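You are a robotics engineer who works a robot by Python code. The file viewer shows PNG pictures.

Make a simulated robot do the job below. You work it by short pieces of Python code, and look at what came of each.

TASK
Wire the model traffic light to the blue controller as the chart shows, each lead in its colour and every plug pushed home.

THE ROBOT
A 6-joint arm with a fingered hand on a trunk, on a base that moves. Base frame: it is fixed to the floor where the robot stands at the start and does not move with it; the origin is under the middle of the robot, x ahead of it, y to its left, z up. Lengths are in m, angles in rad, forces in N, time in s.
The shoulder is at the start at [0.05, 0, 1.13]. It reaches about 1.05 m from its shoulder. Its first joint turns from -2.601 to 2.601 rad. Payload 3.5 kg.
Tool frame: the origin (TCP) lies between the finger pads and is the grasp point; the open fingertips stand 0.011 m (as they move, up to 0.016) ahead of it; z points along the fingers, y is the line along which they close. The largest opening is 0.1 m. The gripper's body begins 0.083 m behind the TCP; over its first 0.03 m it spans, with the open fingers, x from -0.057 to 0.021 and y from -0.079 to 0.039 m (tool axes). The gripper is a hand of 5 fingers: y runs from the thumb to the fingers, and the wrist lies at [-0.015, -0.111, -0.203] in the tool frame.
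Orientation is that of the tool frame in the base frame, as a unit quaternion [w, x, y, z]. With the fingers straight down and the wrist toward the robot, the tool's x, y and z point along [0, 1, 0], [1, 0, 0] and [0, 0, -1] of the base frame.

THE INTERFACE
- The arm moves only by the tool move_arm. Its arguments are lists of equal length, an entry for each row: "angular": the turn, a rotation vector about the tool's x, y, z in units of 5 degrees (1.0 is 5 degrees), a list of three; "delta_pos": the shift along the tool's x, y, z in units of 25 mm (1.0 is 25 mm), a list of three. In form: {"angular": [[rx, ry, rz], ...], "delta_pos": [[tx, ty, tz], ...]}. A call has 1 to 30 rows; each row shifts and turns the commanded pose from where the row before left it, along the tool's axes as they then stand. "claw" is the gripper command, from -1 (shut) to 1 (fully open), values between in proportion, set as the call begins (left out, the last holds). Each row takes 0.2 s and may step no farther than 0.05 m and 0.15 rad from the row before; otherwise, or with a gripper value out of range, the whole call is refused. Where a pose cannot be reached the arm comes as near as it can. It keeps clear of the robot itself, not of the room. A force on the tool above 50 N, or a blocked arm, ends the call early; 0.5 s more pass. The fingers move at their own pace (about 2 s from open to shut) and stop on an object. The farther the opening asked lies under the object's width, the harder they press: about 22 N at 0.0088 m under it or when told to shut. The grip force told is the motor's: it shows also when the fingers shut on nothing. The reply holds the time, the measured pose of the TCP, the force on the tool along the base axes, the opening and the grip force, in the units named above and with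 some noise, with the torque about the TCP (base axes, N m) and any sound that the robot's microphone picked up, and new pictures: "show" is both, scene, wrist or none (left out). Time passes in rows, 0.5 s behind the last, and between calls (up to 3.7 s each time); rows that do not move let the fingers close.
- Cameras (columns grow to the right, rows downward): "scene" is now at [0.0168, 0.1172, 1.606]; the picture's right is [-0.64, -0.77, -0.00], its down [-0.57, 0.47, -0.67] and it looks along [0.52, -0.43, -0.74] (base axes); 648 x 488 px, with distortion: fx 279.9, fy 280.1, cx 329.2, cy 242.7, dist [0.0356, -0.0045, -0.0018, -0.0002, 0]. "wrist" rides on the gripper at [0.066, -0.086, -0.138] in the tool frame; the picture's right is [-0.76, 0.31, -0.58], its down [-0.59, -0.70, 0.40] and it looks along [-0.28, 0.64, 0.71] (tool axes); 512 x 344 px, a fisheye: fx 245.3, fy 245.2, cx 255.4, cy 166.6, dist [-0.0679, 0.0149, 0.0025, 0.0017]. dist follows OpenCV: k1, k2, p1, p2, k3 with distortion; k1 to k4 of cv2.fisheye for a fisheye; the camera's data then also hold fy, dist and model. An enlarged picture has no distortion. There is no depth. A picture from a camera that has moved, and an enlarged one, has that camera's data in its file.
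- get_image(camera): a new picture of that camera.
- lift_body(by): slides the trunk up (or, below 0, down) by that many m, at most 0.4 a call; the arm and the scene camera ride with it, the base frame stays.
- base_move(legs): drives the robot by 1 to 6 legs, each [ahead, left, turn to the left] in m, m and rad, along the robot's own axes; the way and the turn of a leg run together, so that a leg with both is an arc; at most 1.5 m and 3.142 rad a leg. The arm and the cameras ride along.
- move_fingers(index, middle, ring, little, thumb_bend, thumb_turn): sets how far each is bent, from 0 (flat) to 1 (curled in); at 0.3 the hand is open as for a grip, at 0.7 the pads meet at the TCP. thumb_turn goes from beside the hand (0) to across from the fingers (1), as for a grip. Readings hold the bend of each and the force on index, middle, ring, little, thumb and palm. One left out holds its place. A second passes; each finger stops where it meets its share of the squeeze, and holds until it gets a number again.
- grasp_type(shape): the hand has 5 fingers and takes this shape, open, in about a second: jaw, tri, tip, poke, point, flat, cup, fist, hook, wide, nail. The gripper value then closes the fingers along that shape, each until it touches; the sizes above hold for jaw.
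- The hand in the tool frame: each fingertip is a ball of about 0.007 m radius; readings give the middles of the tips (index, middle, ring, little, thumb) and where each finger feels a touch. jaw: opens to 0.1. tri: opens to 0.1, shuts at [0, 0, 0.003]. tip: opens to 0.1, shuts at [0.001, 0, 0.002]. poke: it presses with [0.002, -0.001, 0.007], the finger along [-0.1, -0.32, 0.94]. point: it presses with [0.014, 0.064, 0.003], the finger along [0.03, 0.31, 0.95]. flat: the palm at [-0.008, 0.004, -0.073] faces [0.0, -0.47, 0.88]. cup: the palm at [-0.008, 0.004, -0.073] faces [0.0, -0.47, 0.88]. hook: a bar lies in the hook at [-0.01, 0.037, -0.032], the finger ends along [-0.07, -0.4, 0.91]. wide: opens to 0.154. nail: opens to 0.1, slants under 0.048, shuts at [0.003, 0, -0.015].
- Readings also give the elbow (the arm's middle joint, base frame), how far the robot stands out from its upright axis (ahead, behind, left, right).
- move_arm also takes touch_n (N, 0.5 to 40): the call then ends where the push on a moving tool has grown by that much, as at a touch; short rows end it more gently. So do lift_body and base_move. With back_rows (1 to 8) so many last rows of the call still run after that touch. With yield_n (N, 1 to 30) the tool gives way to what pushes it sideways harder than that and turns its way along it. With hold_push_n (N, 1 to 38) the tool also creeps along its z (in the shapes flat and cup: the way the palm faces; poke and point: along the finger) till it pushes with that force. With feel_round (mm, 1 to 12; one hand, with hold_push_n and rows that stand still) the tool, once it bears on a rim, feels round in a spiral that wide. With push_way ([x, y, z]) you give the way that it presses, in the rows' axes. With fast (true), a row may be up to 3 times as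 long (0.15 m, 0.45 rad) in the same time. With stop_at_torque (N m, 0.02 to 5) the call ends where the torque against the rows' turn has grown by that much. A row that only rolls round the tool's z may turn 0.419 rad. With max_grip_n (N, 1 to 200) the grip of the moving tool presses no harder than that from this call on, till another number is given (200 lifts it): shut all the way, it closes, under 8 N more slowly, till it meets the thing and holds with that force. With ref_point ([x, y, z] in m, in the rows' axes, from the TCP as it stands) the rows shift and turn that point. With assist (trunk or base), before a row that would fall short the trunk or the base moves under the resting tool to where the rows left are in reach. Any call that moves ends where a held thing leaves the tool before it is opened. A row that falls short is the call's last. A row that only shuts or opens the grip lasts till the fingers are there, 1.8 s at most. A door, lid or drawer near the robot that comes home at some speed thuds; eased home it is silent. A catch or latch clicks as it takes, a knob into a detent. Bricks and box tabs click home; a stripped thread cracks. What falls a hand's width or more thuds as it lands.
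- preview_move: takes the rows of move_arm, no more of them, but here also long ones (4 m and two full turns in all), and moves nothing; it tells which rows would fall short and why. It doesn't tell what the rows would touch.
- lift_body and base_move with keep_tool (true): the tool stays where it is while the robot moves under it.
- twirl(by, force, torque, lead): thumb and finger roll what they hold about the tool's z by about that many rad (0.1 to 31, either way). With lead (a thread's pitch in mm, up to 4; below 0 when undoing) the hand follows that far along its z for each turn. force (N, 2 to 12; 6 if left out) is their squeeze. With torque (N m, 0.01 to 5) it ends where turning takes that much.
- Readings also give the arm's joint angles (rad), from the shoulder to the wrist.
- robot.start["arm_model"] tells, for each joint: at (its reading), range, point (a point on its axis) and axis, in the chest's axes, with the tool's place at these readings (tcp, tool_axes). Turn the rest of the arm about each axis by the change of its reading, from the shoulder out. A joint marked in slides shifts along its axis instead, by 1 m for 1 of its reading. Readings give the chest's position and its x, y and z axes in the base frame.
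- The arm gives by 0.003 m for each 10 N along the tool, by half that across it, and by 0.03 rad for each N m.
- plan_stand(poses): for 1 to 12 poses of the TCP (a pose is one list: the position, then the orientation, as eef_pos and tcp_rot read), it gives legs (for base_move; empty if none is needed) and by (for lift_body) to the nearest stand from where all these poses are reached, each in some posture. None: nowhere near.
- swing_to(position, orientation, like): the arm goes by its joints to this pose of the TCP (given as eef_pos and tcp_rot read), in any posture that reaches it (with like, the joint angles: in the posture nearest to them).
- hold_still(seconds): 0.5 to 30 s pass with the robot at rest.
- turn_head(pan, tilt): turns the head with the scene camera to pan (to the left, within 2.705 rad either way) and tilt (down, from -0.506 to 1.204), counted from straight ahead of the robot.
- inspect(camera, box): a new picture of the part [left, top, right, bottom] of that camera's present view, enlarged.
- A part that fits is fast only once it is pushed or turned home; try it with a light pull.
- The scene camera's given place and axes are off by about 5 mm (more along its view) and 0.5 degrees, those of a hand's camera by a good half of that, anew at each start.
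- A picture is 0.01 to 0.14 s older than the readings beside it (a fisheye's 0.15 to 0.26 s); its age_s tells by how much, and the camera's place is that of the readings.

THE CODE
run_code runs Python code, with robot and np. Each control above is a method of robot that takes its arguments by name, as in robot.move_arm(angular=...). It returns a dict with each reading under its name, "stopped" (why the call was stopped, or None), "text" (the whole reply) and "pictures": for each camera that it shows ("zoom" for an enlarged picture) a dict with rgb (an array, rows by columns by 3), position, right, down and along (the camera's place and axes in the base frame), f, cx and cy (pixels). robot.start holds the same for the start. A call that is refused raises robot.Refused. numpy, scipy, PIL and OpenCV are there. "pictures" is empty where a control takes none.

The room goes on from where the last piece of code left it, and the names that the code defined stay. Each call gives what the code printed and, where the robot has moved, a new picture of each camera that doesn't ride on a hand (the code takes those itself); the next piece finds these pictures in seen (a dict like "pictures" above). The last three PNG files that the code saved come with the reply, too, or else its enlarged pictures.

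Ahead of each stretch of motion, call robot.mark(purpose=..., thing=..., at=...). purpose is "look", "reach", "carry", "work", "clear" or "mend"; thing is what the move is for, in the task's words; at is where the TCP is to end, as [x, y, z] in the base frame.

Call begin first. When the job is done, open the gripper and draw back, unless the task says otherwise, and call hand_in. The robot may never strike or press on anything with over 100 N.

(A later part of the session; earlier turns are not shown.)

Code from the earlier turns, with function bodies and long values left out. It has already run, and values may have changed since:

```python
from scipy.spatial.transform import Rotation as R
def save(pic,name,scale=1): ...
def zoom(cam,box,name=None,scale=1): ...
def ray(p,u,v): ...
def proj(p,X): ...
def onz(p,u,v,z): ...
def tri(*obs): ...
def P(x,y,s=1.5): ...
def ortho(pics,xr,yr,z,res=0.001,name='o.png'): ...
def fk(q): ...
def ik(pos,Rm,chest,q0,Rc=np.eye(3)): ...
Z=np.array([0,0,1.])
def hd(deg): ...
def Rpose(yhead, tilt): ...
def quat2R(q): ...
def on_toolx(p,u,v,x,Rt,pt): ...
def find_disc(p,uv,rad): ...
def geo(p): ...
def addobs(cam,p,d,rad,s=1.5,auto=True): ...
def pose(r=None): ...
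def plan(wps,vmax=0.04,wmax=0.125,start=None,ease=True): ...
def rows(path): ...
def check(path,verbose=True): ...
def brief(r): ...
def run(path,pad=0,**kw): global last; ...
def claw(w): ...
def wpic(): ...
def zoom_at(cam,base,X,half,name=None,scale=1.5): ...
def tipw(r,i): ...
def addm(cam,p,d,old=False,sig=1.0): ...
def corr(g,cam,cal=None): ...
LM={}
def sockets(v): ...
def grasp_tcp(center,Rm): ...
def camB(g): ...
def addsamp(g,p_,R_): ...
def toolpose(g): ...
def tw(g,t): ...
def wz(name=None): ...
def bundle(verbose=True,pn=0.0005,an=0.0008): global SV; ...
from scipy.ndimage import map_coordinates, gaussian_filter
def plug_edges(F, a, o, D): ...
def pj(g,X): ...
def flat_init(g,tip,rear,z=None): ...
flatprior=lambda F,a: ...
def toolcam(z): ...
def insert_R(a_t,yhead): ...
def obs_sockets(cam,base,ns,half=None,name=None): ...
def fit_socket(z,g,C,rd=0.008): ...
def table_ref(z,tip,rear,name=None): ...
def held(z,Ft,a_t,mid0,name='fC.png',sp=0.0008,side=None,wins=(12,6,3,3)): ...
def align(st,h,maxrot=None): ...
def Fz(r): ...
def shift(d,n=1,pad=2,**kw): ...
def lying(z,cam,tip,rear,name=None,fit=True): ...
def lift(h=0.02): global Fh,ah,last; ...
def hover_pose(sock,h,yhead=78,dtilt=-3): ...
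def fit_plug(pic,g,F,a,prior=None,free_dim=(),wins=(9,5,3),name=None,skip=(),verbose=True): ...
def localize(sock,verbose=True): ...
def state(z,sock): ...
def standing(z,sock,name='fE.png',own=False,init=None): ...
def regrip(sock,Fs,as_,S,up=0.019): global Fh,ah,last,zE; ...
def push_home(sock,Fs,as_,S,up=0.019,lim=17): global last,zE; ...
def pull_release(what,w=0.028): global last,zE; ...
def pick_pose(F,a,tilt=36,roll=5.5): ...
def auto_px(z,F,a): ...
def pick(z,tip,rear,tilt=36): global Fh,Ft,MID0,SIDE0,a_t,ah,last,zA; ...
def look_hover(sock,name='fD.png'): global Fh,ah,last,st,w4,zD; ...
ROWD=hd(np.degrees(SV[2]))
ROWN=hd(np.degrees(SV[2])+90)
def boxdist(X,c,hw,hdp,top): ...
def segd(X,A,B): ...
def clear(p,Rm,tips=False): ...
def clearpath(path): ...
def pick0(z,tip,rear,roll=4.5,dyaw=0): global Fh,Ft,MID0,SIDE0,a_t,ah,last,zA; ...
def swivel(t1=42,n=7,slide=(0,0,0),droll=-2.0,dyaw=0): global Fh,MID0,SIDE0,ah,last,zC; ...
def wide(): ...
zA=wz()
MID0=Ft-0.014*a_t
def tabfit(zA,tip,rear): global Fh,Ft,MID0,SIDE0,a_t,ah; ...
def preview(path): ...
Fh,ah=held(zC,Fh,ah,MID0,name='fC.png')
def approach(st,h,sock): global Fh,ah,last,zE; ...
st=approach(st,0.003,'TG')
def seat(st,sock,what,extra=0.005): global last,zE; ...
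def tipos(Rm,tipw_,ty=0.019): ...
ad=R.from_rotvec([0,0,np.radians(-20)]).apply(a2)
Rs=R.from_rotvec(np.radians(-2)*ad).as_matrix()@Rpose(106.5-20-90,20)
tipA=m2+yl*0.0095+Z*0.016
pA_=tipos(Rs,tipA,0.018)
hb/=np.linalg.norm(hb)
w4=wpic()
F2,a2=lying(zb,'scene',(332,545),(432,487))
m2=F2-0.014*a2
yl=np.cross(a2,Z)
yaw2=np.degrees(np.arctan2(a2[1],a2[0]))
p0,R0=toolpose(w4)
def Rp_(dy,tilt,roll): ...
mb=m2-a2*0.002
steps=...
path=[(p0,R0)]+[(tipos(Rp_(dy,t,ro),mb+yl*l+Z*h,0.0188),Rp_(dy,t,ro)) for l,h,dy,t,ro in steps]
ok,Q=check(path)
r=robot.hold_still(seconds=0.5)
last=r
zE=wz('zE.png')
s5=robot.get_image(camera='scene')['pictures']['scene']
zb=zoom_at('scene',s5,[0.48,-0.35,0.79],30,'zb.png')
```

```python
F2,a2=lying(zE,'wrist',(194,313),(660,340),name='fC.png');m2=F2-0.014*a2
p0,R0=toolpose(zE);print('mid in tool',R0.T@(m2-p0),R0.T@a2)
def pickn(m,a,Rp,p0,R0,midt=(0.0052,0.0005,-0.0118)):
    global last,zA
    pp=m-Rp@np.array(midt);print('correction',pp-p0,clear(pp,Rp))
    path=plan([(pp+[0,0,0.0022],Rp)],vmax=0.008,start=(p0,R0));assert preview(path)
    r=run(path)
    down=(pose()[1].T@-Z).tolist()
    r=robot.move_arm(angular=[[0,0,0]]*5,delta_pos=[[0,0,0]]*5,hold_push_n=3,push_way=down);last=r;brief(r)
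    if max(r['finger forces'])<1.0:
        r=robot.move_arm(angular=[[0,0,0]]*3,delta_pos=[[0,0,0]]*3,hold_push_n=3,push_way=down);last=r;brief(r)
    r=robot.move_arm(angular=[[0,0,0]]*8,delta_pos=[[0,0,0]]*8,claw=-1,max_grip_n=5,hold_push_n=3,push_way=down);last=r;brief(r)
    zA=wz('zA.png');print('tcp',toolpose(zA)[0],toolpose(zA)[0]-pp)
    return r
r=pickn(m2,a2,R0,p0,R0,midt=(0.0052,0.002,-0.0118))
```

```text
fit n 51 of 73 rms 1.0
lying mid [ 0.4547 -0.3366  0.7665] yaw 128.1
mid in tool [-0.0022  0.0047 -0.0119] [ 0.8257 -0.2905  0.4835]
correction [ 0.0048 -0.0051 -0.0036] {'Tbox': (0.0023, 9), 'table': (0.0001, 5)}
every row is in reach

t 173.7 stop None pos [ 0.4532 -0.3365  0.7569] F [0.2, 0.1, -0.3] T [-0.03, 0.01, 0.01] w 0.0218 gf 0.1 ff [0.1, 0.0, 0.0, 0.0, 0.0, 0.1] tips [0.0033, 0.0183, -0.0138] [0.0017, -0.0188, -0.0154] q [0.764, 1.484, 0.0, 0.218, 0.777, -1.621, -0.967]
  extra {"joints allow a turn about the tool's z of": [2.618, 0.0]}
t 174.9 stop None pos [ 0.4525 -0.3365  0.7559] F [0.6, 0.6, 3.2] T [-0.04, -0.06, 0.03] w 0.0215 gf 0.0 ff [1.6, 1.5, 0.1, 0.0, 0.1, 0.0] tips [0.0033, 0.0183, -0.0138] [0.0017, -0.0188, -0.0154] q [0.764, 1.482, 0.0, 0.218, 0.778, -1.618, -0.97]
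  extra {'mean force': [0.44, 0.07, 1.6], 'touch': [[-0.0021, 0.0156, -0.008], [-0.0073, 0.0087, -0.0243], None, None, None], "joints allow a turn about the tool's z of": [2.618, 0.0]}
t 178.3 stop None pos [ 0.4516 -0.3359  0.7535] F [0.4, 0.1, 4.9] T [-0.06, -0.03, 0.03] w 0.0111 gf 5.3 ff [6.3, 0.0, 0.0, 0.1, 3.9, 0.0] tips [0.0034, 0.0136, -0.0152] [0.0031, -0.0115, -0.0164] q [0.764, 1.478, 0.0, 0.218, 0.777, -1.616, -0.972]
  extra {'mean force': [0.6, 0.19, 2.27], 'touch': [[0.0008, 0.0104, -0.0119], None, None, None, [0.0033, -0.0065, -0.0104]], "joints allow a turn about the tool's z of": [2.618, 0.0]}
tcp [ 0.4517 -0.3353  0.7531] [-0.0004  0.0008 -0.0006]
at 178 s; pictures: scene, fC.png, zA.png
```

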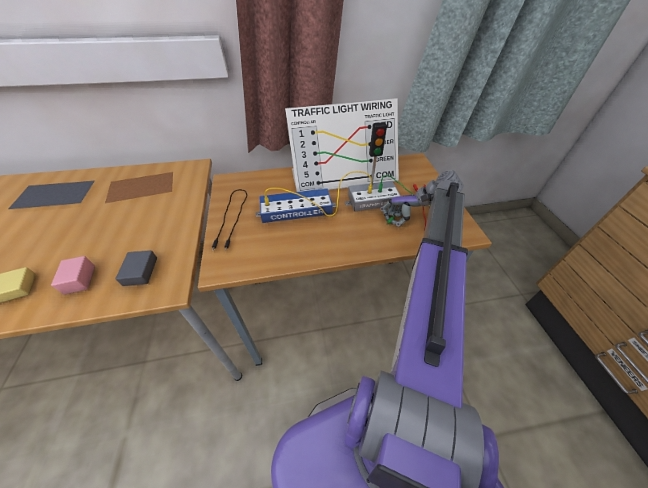

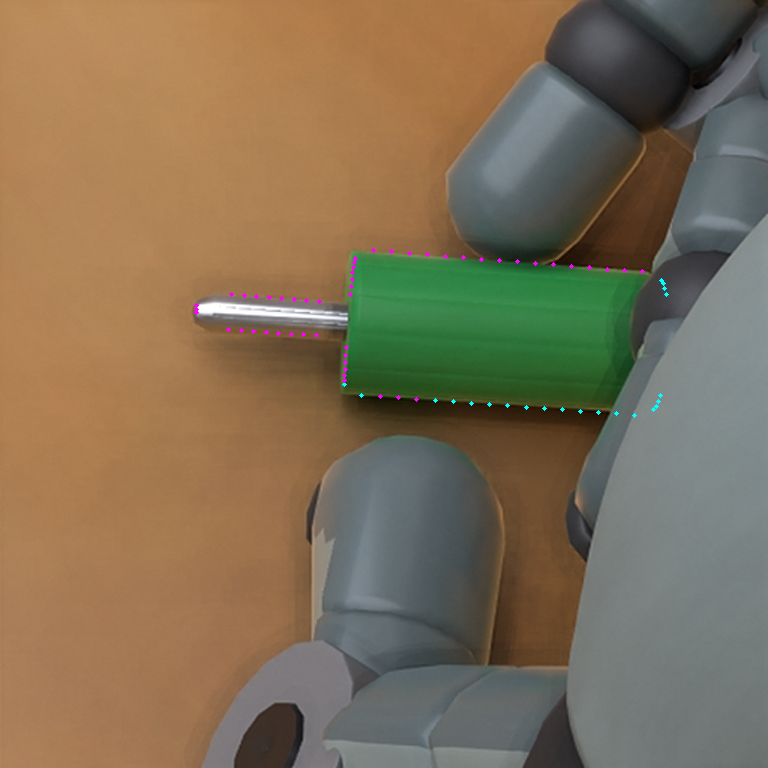

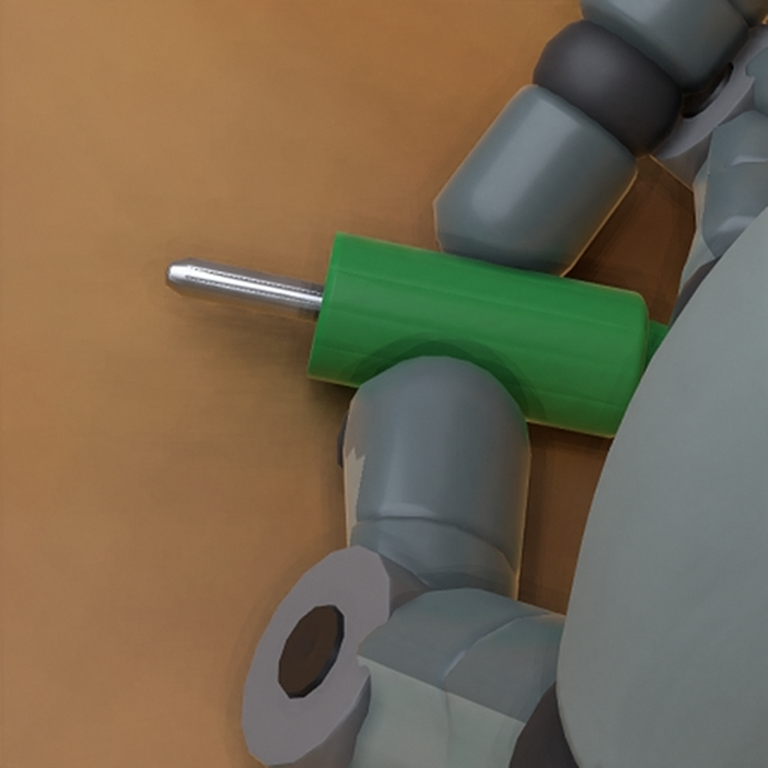

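```python
tabfit(zA,(166,274),(633,362))
robot.mark(purpose='carry',thing='green lead, second plug to controller socket 3',at=[0.655,-0.036,0.84])
p0,R0=pose()
path=[(p0,R0)]+[(p0+[-0.2*h,0.1*h,h],R.from_rotvec([0,0,-np.radians(3)*h/0.02]).as_matrix()@R0) for h in (0.003,0.008,0.014,0.02)]
assert preview(path)
r=run(path,pad=3,max_grip_n=24)
r=robot.hold_still(seconds=0.5);last=r;brief(r)
zC=wz();Fh,ah=held(zC,Fh,ah,MID0,name='fC.png')
s5=robot.get_image(camera='scene')['pictures']['scene']
zb=zoom_at('scene',s5,[0.56,-0.17,0.79],60,'zb.png')
```

```text
fit n 51 of 73 rms 0.85
mid in tool [ 0.0013  0.0014 -0.0138] [ 0.8638 -0.1623  0.477 ] [ 0.4482 -0.328   0.766 ] [-0.5091  0.8605  0.0193]
every row is in reach

t 179.8 stop None pos [ 0.4496 -0.3345  0.7719] F [-0.5, 0.6, -0.2] T [-0.01, -0.02, -0.02] w 0.0079 gf 10.3 ff [8.4, 0.0, 0.0, 0.0, 8.4, 0.1] tips [0.0039, 0.0115, -0.0148] [0.0022, -0.0098, -0.0146] q [0.77, 1.504, 0.0, 0.206, 0.782, -1.604, -0.92]
  extra {'mean force': [0.15, -0.29, 0.22], 'touch': [[0.0036, 0.008, -0.0137], None, None, None, [0.0023, -0.0052, -0.0128]], "joints allow a turn about the tool's z of": [2.443, -0.175]}
t 180.4 stop None pos [ 0.4495 -0.3345  0.7717] F [-0.1, -0.6, -0.8] T [-0.02, 0.0, 0.0] w 0.0079 gf 9.8 ff [8.3, 0.0, 0.0, 0.0, 8.5, 0.0] tips [0.0039, 0.0115, -0.0148] [0.0022, -0.0098, -0.0146] q [0.77, 1.504, 0.0, 0.206, 0.782, -1.604, -0.92]
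  extra {'mean force': [0.14, -0.02, -0.17], 'touch': [[0.0034, 0.0089, -0.0135], None, None, None, [0.0021, -0.0044, -0.0134]]}
fit n 55 of 73 rms 0.86
held F [ 0.0138 -0.001  -0.0074] tilt 22.8 side -7.7 tip [ 0.0266 -0.0029 -0.002 ] mid [ 0.001   0.0009 -0.0127]
at 180 s; pictures: scene, fA.png, fC.png, zb.png
```

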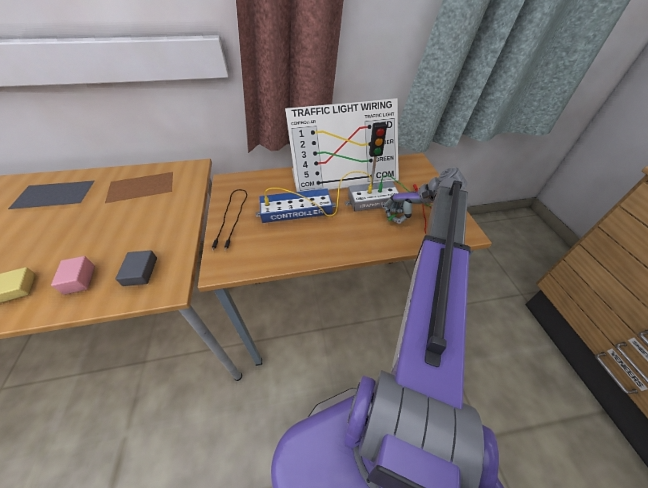

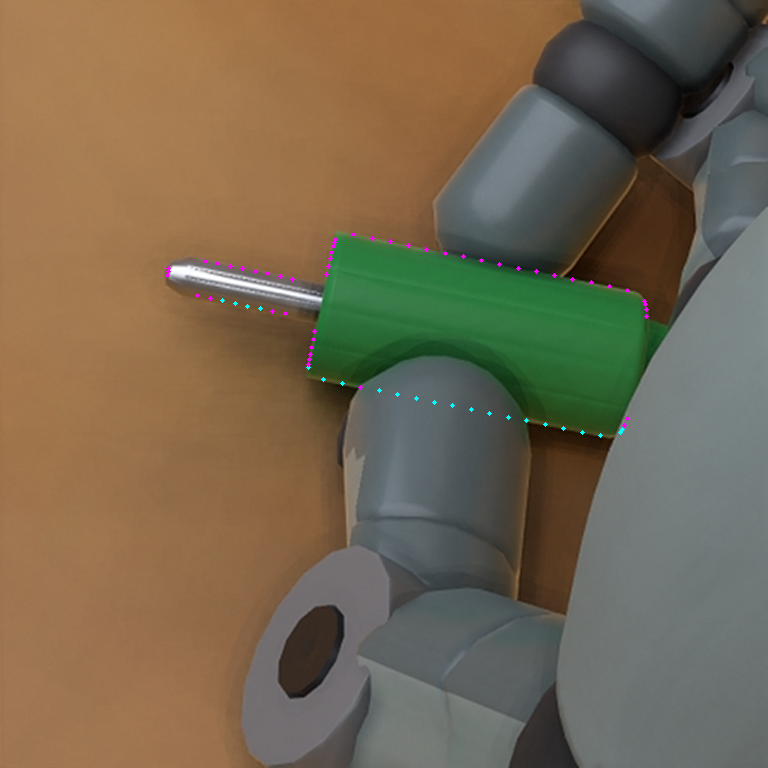

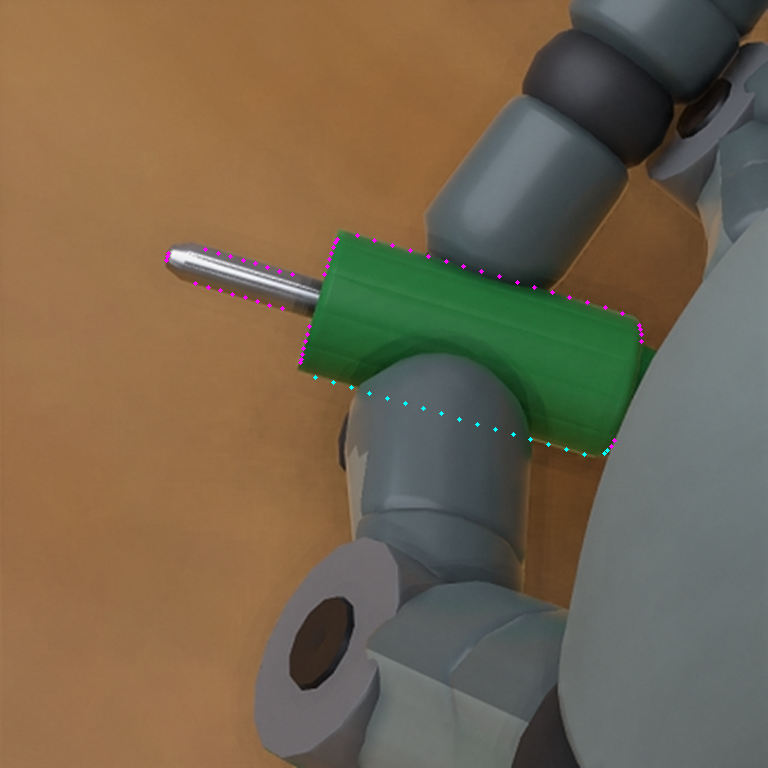

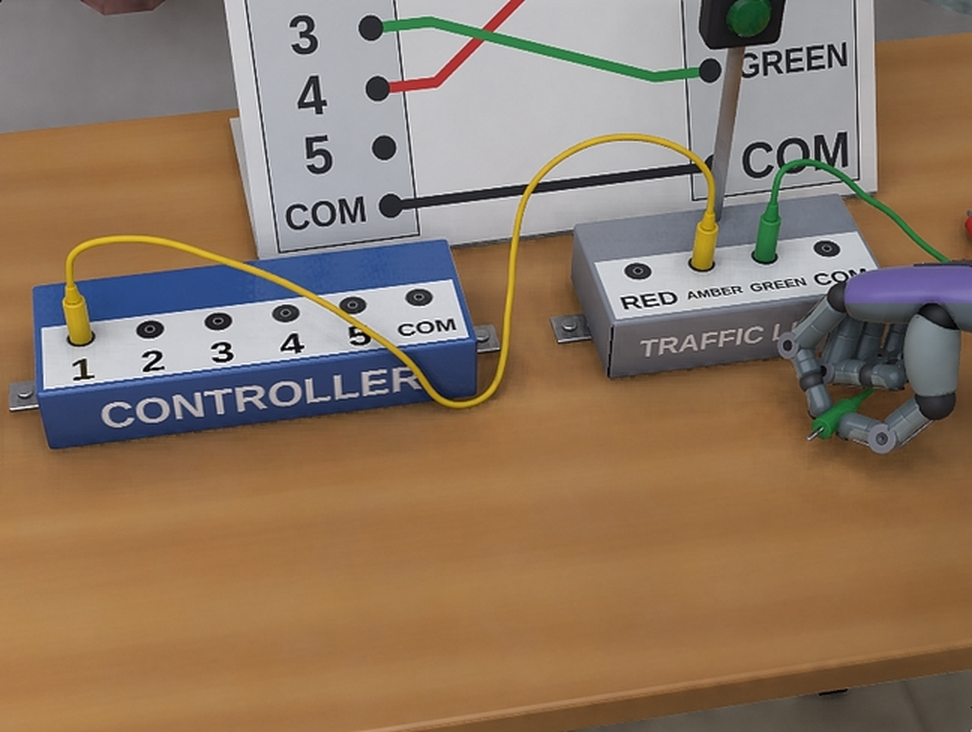

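```python
def colmask(rgb,col):
    x=rgb.astype(float);r_,g_,b_=x[...,0],x[...,1],x[...,2]
    if col=='y': return (g_>0.72*r_)&(b_<0.38*g_)&(r_>90)&(r_>g_*0.95)
    if col=='g': return (g_>1.35*r_)&(g_>1.25*b_)&(g_>45)
    if col=='r': return (r_>2.2*g_)&(r_>2.0*b_)&(r_>70)
from scipy.ndimage import distance_transform_edt
def trace(zs_,pts,others,col,zr=(0.76,0.93),s=1.5):
    g=corr(geo(zs_),'scene');out=[]
    DT=[(corr(geo(o),c),distance_transform_edt(~colmask(o['rgb'],col))) for c,o in others]
    for q in pts:
        zz=np.arange(zr[0],zr[1],0.002);X=np.array([onz(g,*P(*q,s),z) for z in zz]);cost=np.zeros(len(zz))
        for gg,dt in DT:
            uv=proj(gg,X);cost+=map_coordinates(dt,[uv[:,1],uv[:,0]],order=1,cval=99)
        i=np.argmin(cost+1e-3*np.arange(len(zz)));out.append(X[i]);print(q,X[i],'front of row',round(float(-(X[i]-LM['C3'])@ROWN),3),'cost',cost[i].round(1))
    return np.array(out)
w5=wpic();save(w5,'w4.png',2)
zy=zoom('wrist',[20,0,260,150],'zy.png',1.5)
YC=trace(zb,[(72,262),(95,243),(130,239),(170,247),(220,260),(270,277),(320,301),(360,328),(400,356),(430,394),(460,404),(495,385),(508,320),(516,240),(535,182),(575,147),(620,137),(670,147),(705,180)],[('wrist',w5),('wrist',w4)],'y')
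```

```text
(72, 262) [0.7265 0.0326 0.81  ] front of row -0.066 cost 16.8
(95, 243) [0.7446 0.0142 0.806 ] front of row -0.087 cost 41.7
(130, 239) [ 0.7349 -0.0059  0.81  ] front of row -0.082 cost 49.7
(170, 247) [ 0.7073 -0.0243  0.818 ] front of row -0.059 cost 44.2
(220, 260) [ 0.671  -0.0455  0.828 ] front of row -0.028 cost 33.0
(270, 277) [ 0.6299 -0.0637  0.84  ] front of row 0.008 cost 12.2
(320, 301) [ 0.5963 -0.0822  0.842 ] front of row 0.037 cost 7.5
(360, 328) [ 0.5568 -0.0917  0.85  ] front of row 0.074 cost 4.9
(400, 356) [ 0.6234 -0.1392  0.76  ] front of row -0.001 cost 22.2
(430, 394) [ 0.5721 -0.1384  0.772 ] front of row 0.049 cost 8.4
(460, 404) [ 0.5691 -0.1565  0.76  ] front of row 0.049 cost 0.7
(495, 385) [ 0.5685 -0.179   0.768 ] front of row 0.045 cost 0.8
(508, 320) [ 0.5901 -0.1964  0.796 ] front of row 0.02 cost 1.1
(516, 240) [ 0.6139 -0.2112  0.834 ] front of row -0.007 cost 1.1
(535, 182) [ 0.6217 -0.2258  0.866 ] front of row -0.017 cost 1.0
(575, 147) [ 0.7821 -0.3341  0.76  ] front of row -0.197 cost 30.7
(620, 137) [ 0.6199 -0.2788  0.884 ] front of row -0.027 cost 9.8
(670, 147) [ 0.5997 -0.301   0.884 ] front of row -0.012 cost 1.1
(705, 180) [ 0.5875 -0.3198  0.864 ] front of row -0.004 cost 0.8
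at 180 s; pictures: w4.png, zy.png
```

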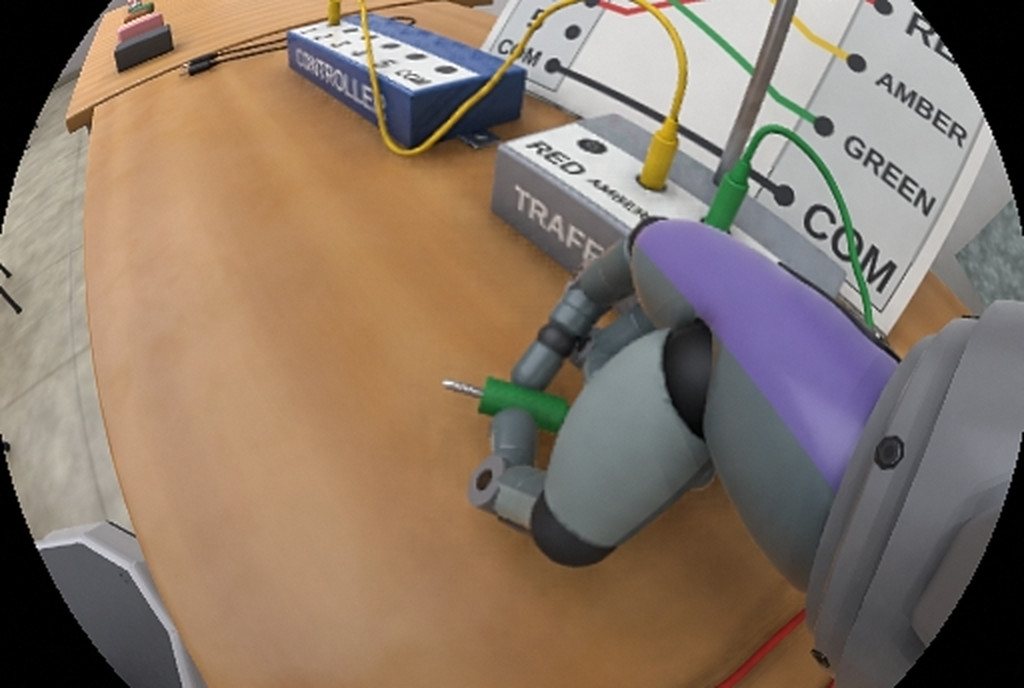

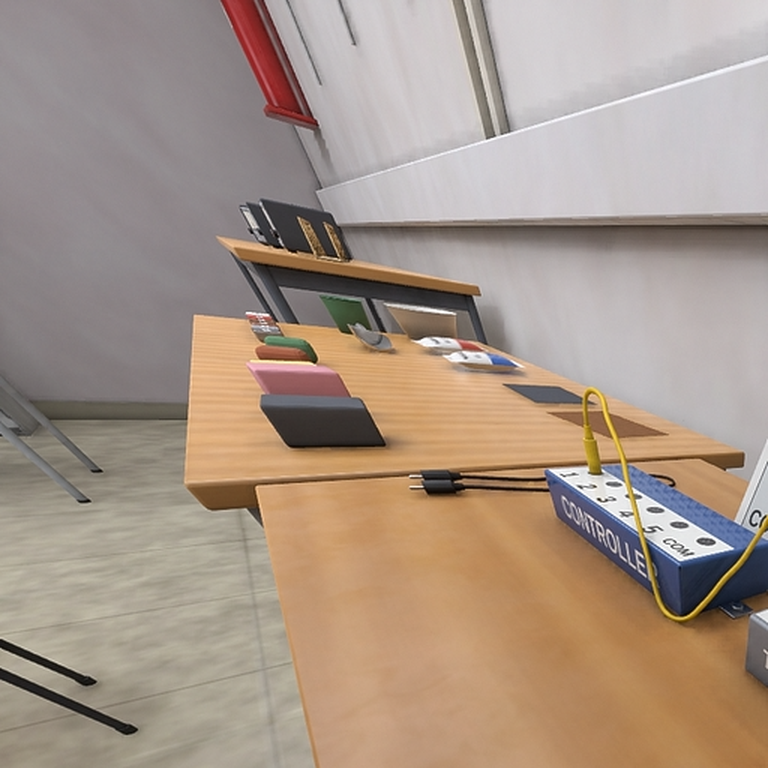

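```python
YC1=trace(zb,[(72,262),(95,243),(130,239),(170,247),(220,260),(270,277),(320,301),(360,328),(400,356),(430,394)],[('wrist',zy)],'y')
for X in YC1: print('along row from C3',round(float((X-LM['C3'])@ROWD),3),'front',round(float(-(X-LM['C3'])@ROWN),3),'z',round(float(X[2]),3))
```

```text
(72, 262) [0.6871 0.0375 0.84  ] front of row -0.026 cost 0.1
(95, 243) [0.6726 0.0245 0.86  ] front of row -0.015 cost 0.0
(130, 239) [0.6526 0.0079 0.872 ] front of row 0.001 cost 1.3
(170, 247) [ 0.6449 -0.0121  0.866 ] front of row 0.005 cost 0.0
(220, 260) [ 0.628  -0.0356  0.862 ] front of row 0.016 cost 0.1
(270, 277) [ 0.6152 -0.0598  0.852 ] front of row 0.024 cost 0.2
(320, 301) [ 0.5799 -0.0772  0.856 ] front of row 0.055 cost 0.0
(360, 328) [ 0.5905 -0.1031  0.82  ] front of row 0.039 cost 0.9
(400, 356) [ 0.5805 -0.1233  0.8   ] front of row 0.044 cost 2.1
(430, 394) [ 0.5721 -0.1384  0.772 ] front of row 0.049 cost 0.4
along row from C3 -0.078 front -0.026 z 0.84
along row from C3 -0.063 front -0.015 z 0.86
along row from C3 -0.042 front 0.001 z 0.872
along row from C3 -0.021 front 0.005 z 0.866
along row from C3 0.006 front 0.016 z 0.862
along row from C3 0.032 front 0.024 z 0.852
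along row from C3 0.056 front 0.055 z 0.856
along row from C3 0.079 front 0.039 z 0.82
along row from C3 0.101 front 0.044 z 0.8
along row from C3 0.118 front 0.049 z 0.772
at 180 s; pictures: none, as the robot has not moved
```

```python
path=plan([([0.45,-0.29,0.83],Rpose(16,24)),([0.47,-0.17,0.885],Rpose(22,16))],vmax=0.028,wmax=0.11,start=toolpose(zC))
ok,Q=check(path);clearpath(path);assert ok and preview(path)
r=run(path)
zC=wz();Fh,ah=held(zC,Fh,ah,MID0,name='fC.png')
s5=robot.get_image(camera='scene')['pictures']['scene']
zb=zoom_at('scene',s5,[0.48,-0.46,0.78],40,'zb.png')
```

```text
rows 10 min [ 0.5   1.5   0.    0.1   0.65 -1.6  -0.92] max [ 0.77  1.72  0.    0.21  0.78 -1.48 -0.77] maxstep [0.04 0.03 0.   0.02 0.02 0.02 0.03]
clear {'Tbox': (0.013, 9, 0), 'table': (0.0186, 5, 0)}
every row is in reach

t 182.8 stop None pos [ 0.4698 -0.1705  0.8869] F [0.0, 0.6, -0.9] T [-0.01, 0.0, -0.05] w 0.0078 gf 9.5 ff [7.6, 0.0, 0.0, 0.0, 7.6, 0.0] tips [0.0046, 0.0122, -0.0158] [0.0025, -0.0099, -0.0145] q [0.504, 1.721, 0.0, 0.099, 0.663, -1.478, -0.771]
  extra {'touch': [[0.0028, 0.0073, -0.0141], None, None, None, [0.0032, -0.0048, -0.013]], "joints allow a turn about the tool's z of": [2.269, -0.349]}
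fit n 56 of 73 rms 1.04
held F [ 0.0139 -0.0004 -0.0079] tilt 17.3 side -6.2 tip [ 0.0272 -0.0019 -0.0037] mid [ 0.0006  0.0011 -0.012 ]
at 184 s; pictures: scene, fC.png, zb.png
```

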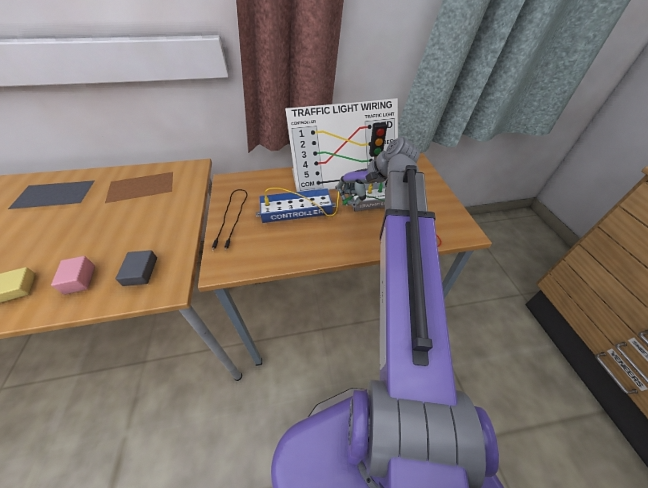

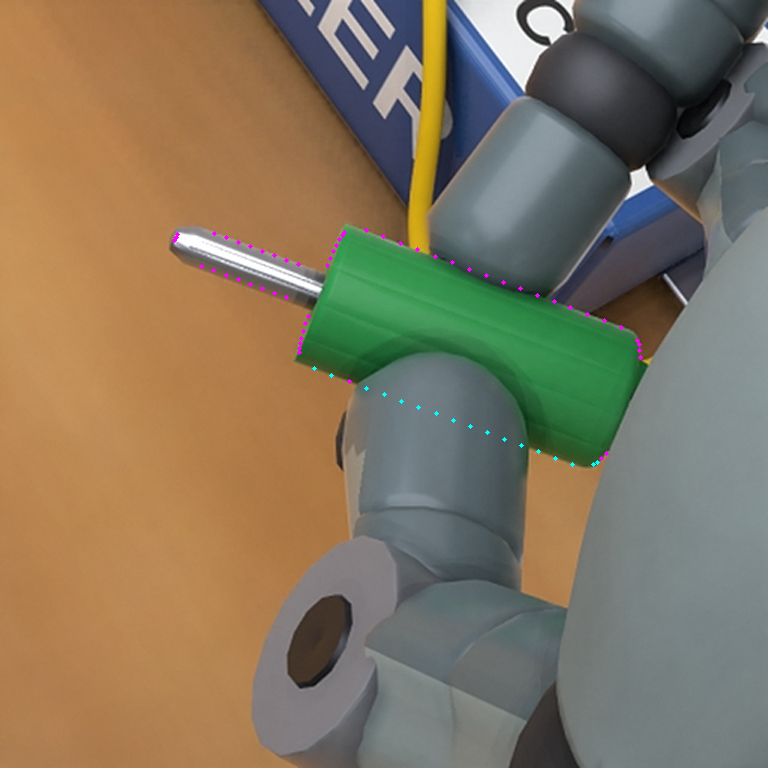

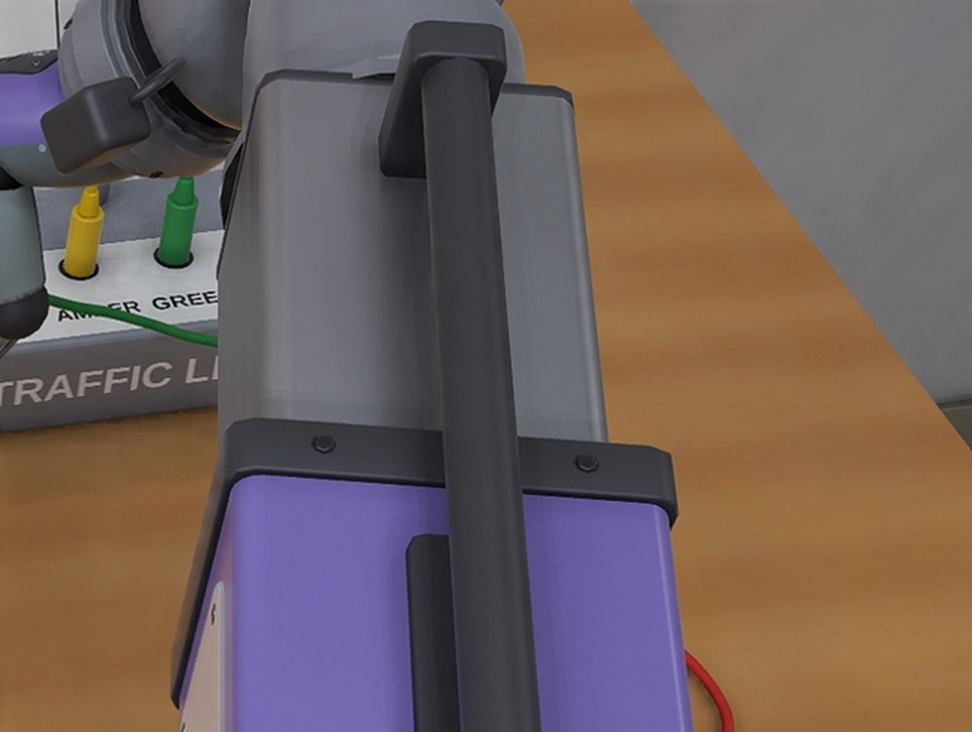

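```python
hv=hover_pose('C3',0.07,yhead=78,dtilt=-1)
path=plan([([0.50,-0.115,0.905],Rpose(50,-10)),([0.55,-0.065,0.92],Rpose(72,-48)),([0.61,-0.04,0.925],hv[1]),hv],vmax=0.03,wmax=0.13,start=toolpose(zC))
ok,Q=check(path);clearpath(path);assert ok and preview(path)
r=run(path)
look_hover('C3')
s4=robot.get_image(camera='scene')['pictures']['scene']
zb=zoom_at('scene',s4,[0.52,-0.36,0.8],55,'zb.png')
```

```text
rows 19 min [ 0.21  1.52  0.    0.03  0.55 -1.48 -2.78] max [ 0.5   1.78  0.    0.1   1.39 -0.7  -0.77] maxstep [0.03 0.05 0.   0.02 0.2  0.09 0.24]
clear {}
every row is in reach

t 188.2 stop None pos [ 0.6571 -0.038   0.9007] F [0.4, 0.0, -0.4] T [-0.01, 0.01, 0.02] w 0.0073 gf 9.3 ff [7.3, 0.1, 0.1, 0.0, 7.6, 0.1] tips [0.0036, 0.0109, -0.0163] [0.002, -0.0101, -0.0148] q [0.209, 1.518, 0.0, 0.089, 1.389, -0.707, -2.777]
  extra {'touch': [[0.0028, 0.0072, -0.0138], None, None, None, [0.0022, -0.005, -0.0134]], "joints allow a turn about the tool's z of": [0.698, -1.92]}
t 188.8 stop None pos [ 0.657  -0.0381  0.9008] F [-0.5, -0.9, -0.4] T [-0.03, 0.0, 0.0] w 0.0073 gf 10.0 ff [6.8, 0.0, 0.0, 0.1, 7.3, 0.1] tips [0.0036, 0.0109, -0.0163] [0.002, -0.0101, -0.0148] q [0.209, 1.52, 0.0, 0.089, 1.388, -0.707, -2.777]
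  extra {'mean force': [0.18, -0.02, -0.37], 'touch': [[0.003, 0.0066, -0.0139], None, None, None, [0.0014, -0.0045, -0.0125]]}
fit n 53 of 73 rms 1.26
held F [ 0.0153 -0.0019 -0.0109] tilt 6.0 side -5.2 tip [ 0.0292 -0.0031 -0.0095] mid [ 0.0014 -0.0006 -0.0124]
C5 skip [336.88 205.51   7.96  37.     0.06]
localize ['C2', 'C3', 'C4', 'CC'] shift mm [0.42 0.14 0.07] res [ 0.2  0.6  0.1 -0.1 -0.2 -0.3 -0.5 -0.1]
tip-socket mm [-6.42 -0.88 70.13] axis lean deg [-9.8  2.6] tcp [ 0.656  -0.0371  0.901 ]
at 190 s; pictures: scene, w4.png, fD.png, zb.png
```

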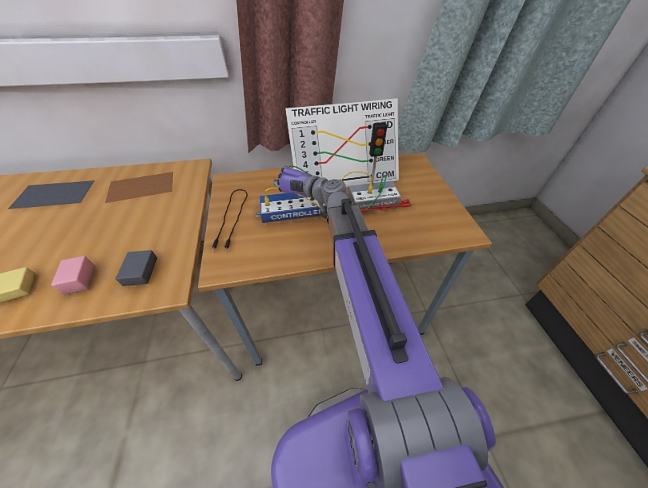

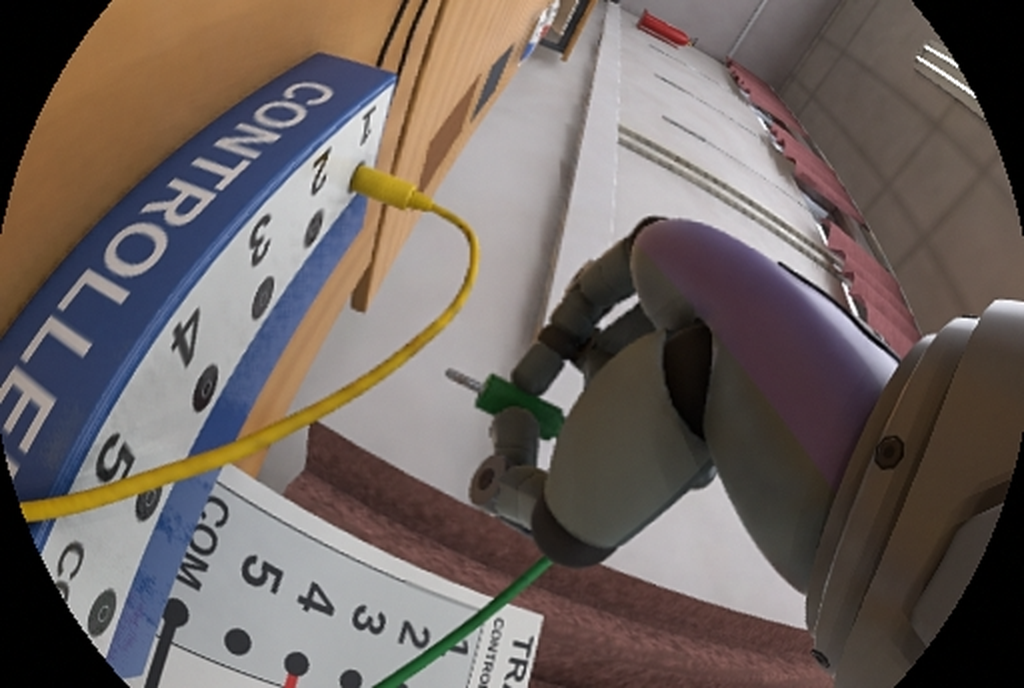

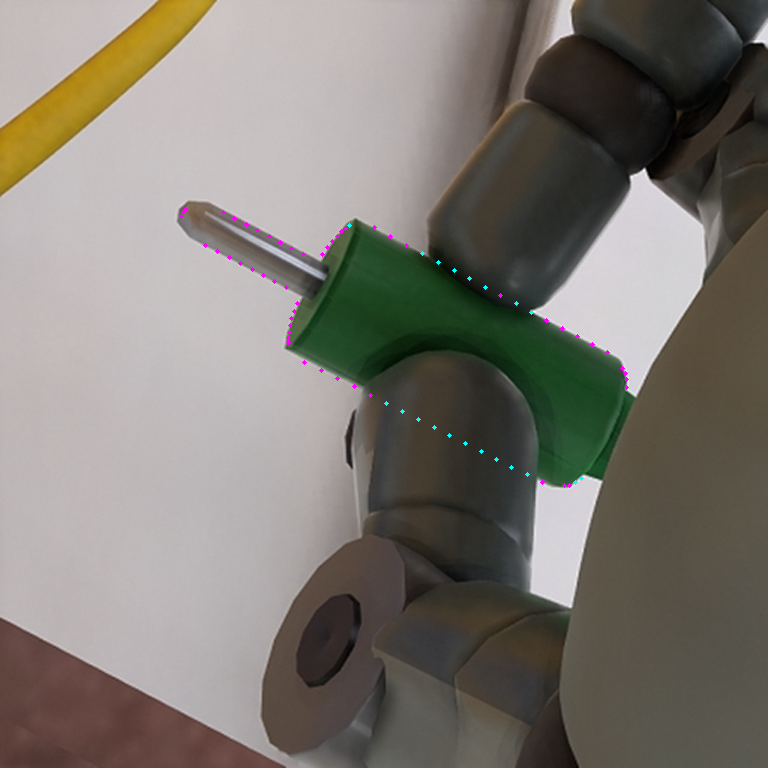

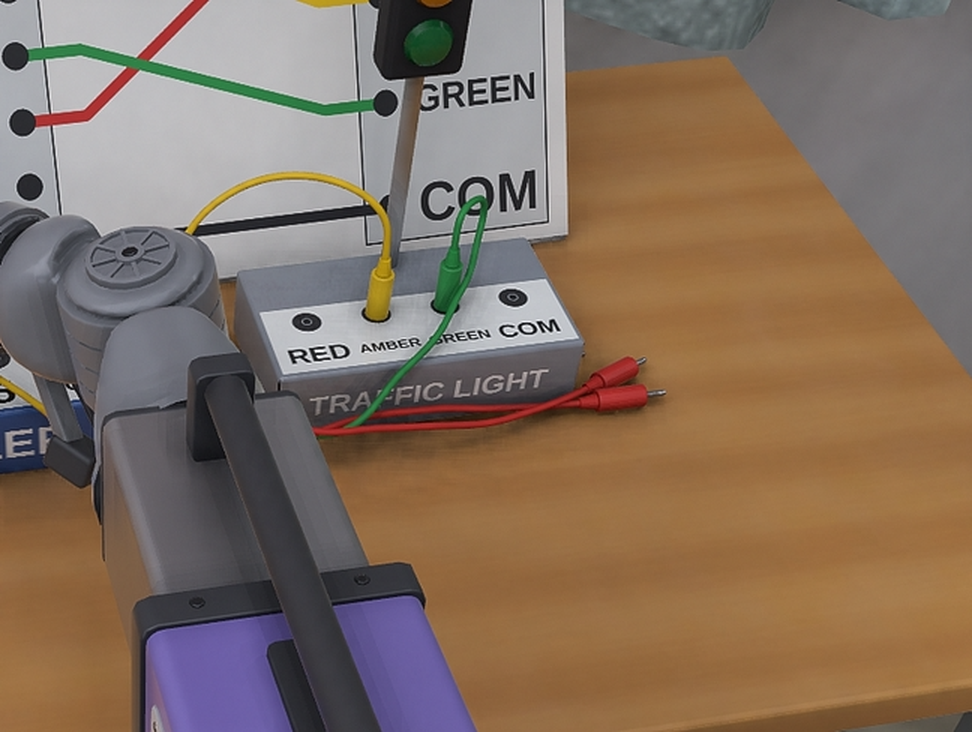

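```python
p_,R_,tip,aw,S=st
print('hand z',R_[:,2],'y',R_[:,1],'lean h,y',np.degrees([aw@hd(-12),aw@hd(78)]))
pn=S+[0,0,0.014]-R_@(Fh+0.014*ah)
print(clear(pn+[-0.004,0.001,-0.029],R_),ik(pn+[-0.004,0.001,-0.033],R_,np.array(last['chest position']),last['joint angles']))
path=plan([(np.r_[pn[:2],p_[2]-0.012],R_),(pn,R_)],vmax=0.012,start=(p_,R_));assert preview(path)
r=run(path)
look_hover('C3')
```

```text
hand z [ 0.9489 -0.1504 -0.2776] y [0.1857 0.9769 0.1056] lean h,y [-10.1542   0.5126]
{'Cbox': (0.0006, 14), 'table': (0.0007, 20)} [ 0.205   1.3647  0.      0.102   1.5716 -0.6883 -3.0162]
every row is in reach

t 191.5 stop None pos [ 0.6639 -0.0367  0.8448] F [0.3, 0.4, -0.1] T [0.02, -0.02, -0.02] w 0.0065 gf 9.9 ff [7.5, 0.1, 0.0, 0.0, 8.3, 0.0] tips [0.0036, 0.0109, -0.0163] [0.0023, -0.0094, -0.015] q [0.206, 1.422, 0.0, 0.099, 1.504, -0.689, -2.927]
  extra {'touch': [[0.0032, 0.0068, -0.013], None, None, None, [0.0012, -0.0042, -0.0111]], "joints allow a turn about the tool's z of": [0.349, -2.094]}
t 192.1 stop None pos [ 0.664  -0.0367  0.8448] F [-0.2, 0.0, 0.4] T [0.02, 0.0, -0.01] w 0.0065 gf 9.4 ff [7.4, 0.0, 0.1, 0.1, 8.5, 0.1] tips [0.0036, 0.0109, -0.0163] [0.0023, -0.0094, -0.015] q [0.206, 1.422, 0.0, 0.099, 1.503, -0.689, -2.925]
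  extra {'mean force': [-0.11, -0.1, -0.17], 'touch': [[0.0026, 0.0066, -0.0124], None, None, None, [0.001, -0.0042, -0.0111]]}
fit n 51 of 73 rms 1.22
held F [ 0.0153 -0.0017 -0.0104] tilt 5.0 side -5.7 tip [ 0.0292 -0.0031 -0.0092] mid [ 0.0014 -0.0003 -0.0116]
C3 skip [277.32 232.16   9.05  34.     0.18]
C4 skip [291.07 215.61   8.18  38.     0.14]
localize ['C2', 'C5'] shift mm [-0.49  0.95 -0.37] res [-0.2  0.1  0.2  0.1]
tip-socket mm [ 0.81  0.32 13.33] axis lean deg [-11.    2.4] tcp [ 0.6621 -0.0352  0.8438]
at 192 s; pictures: scene, w4.png, fD.png
```

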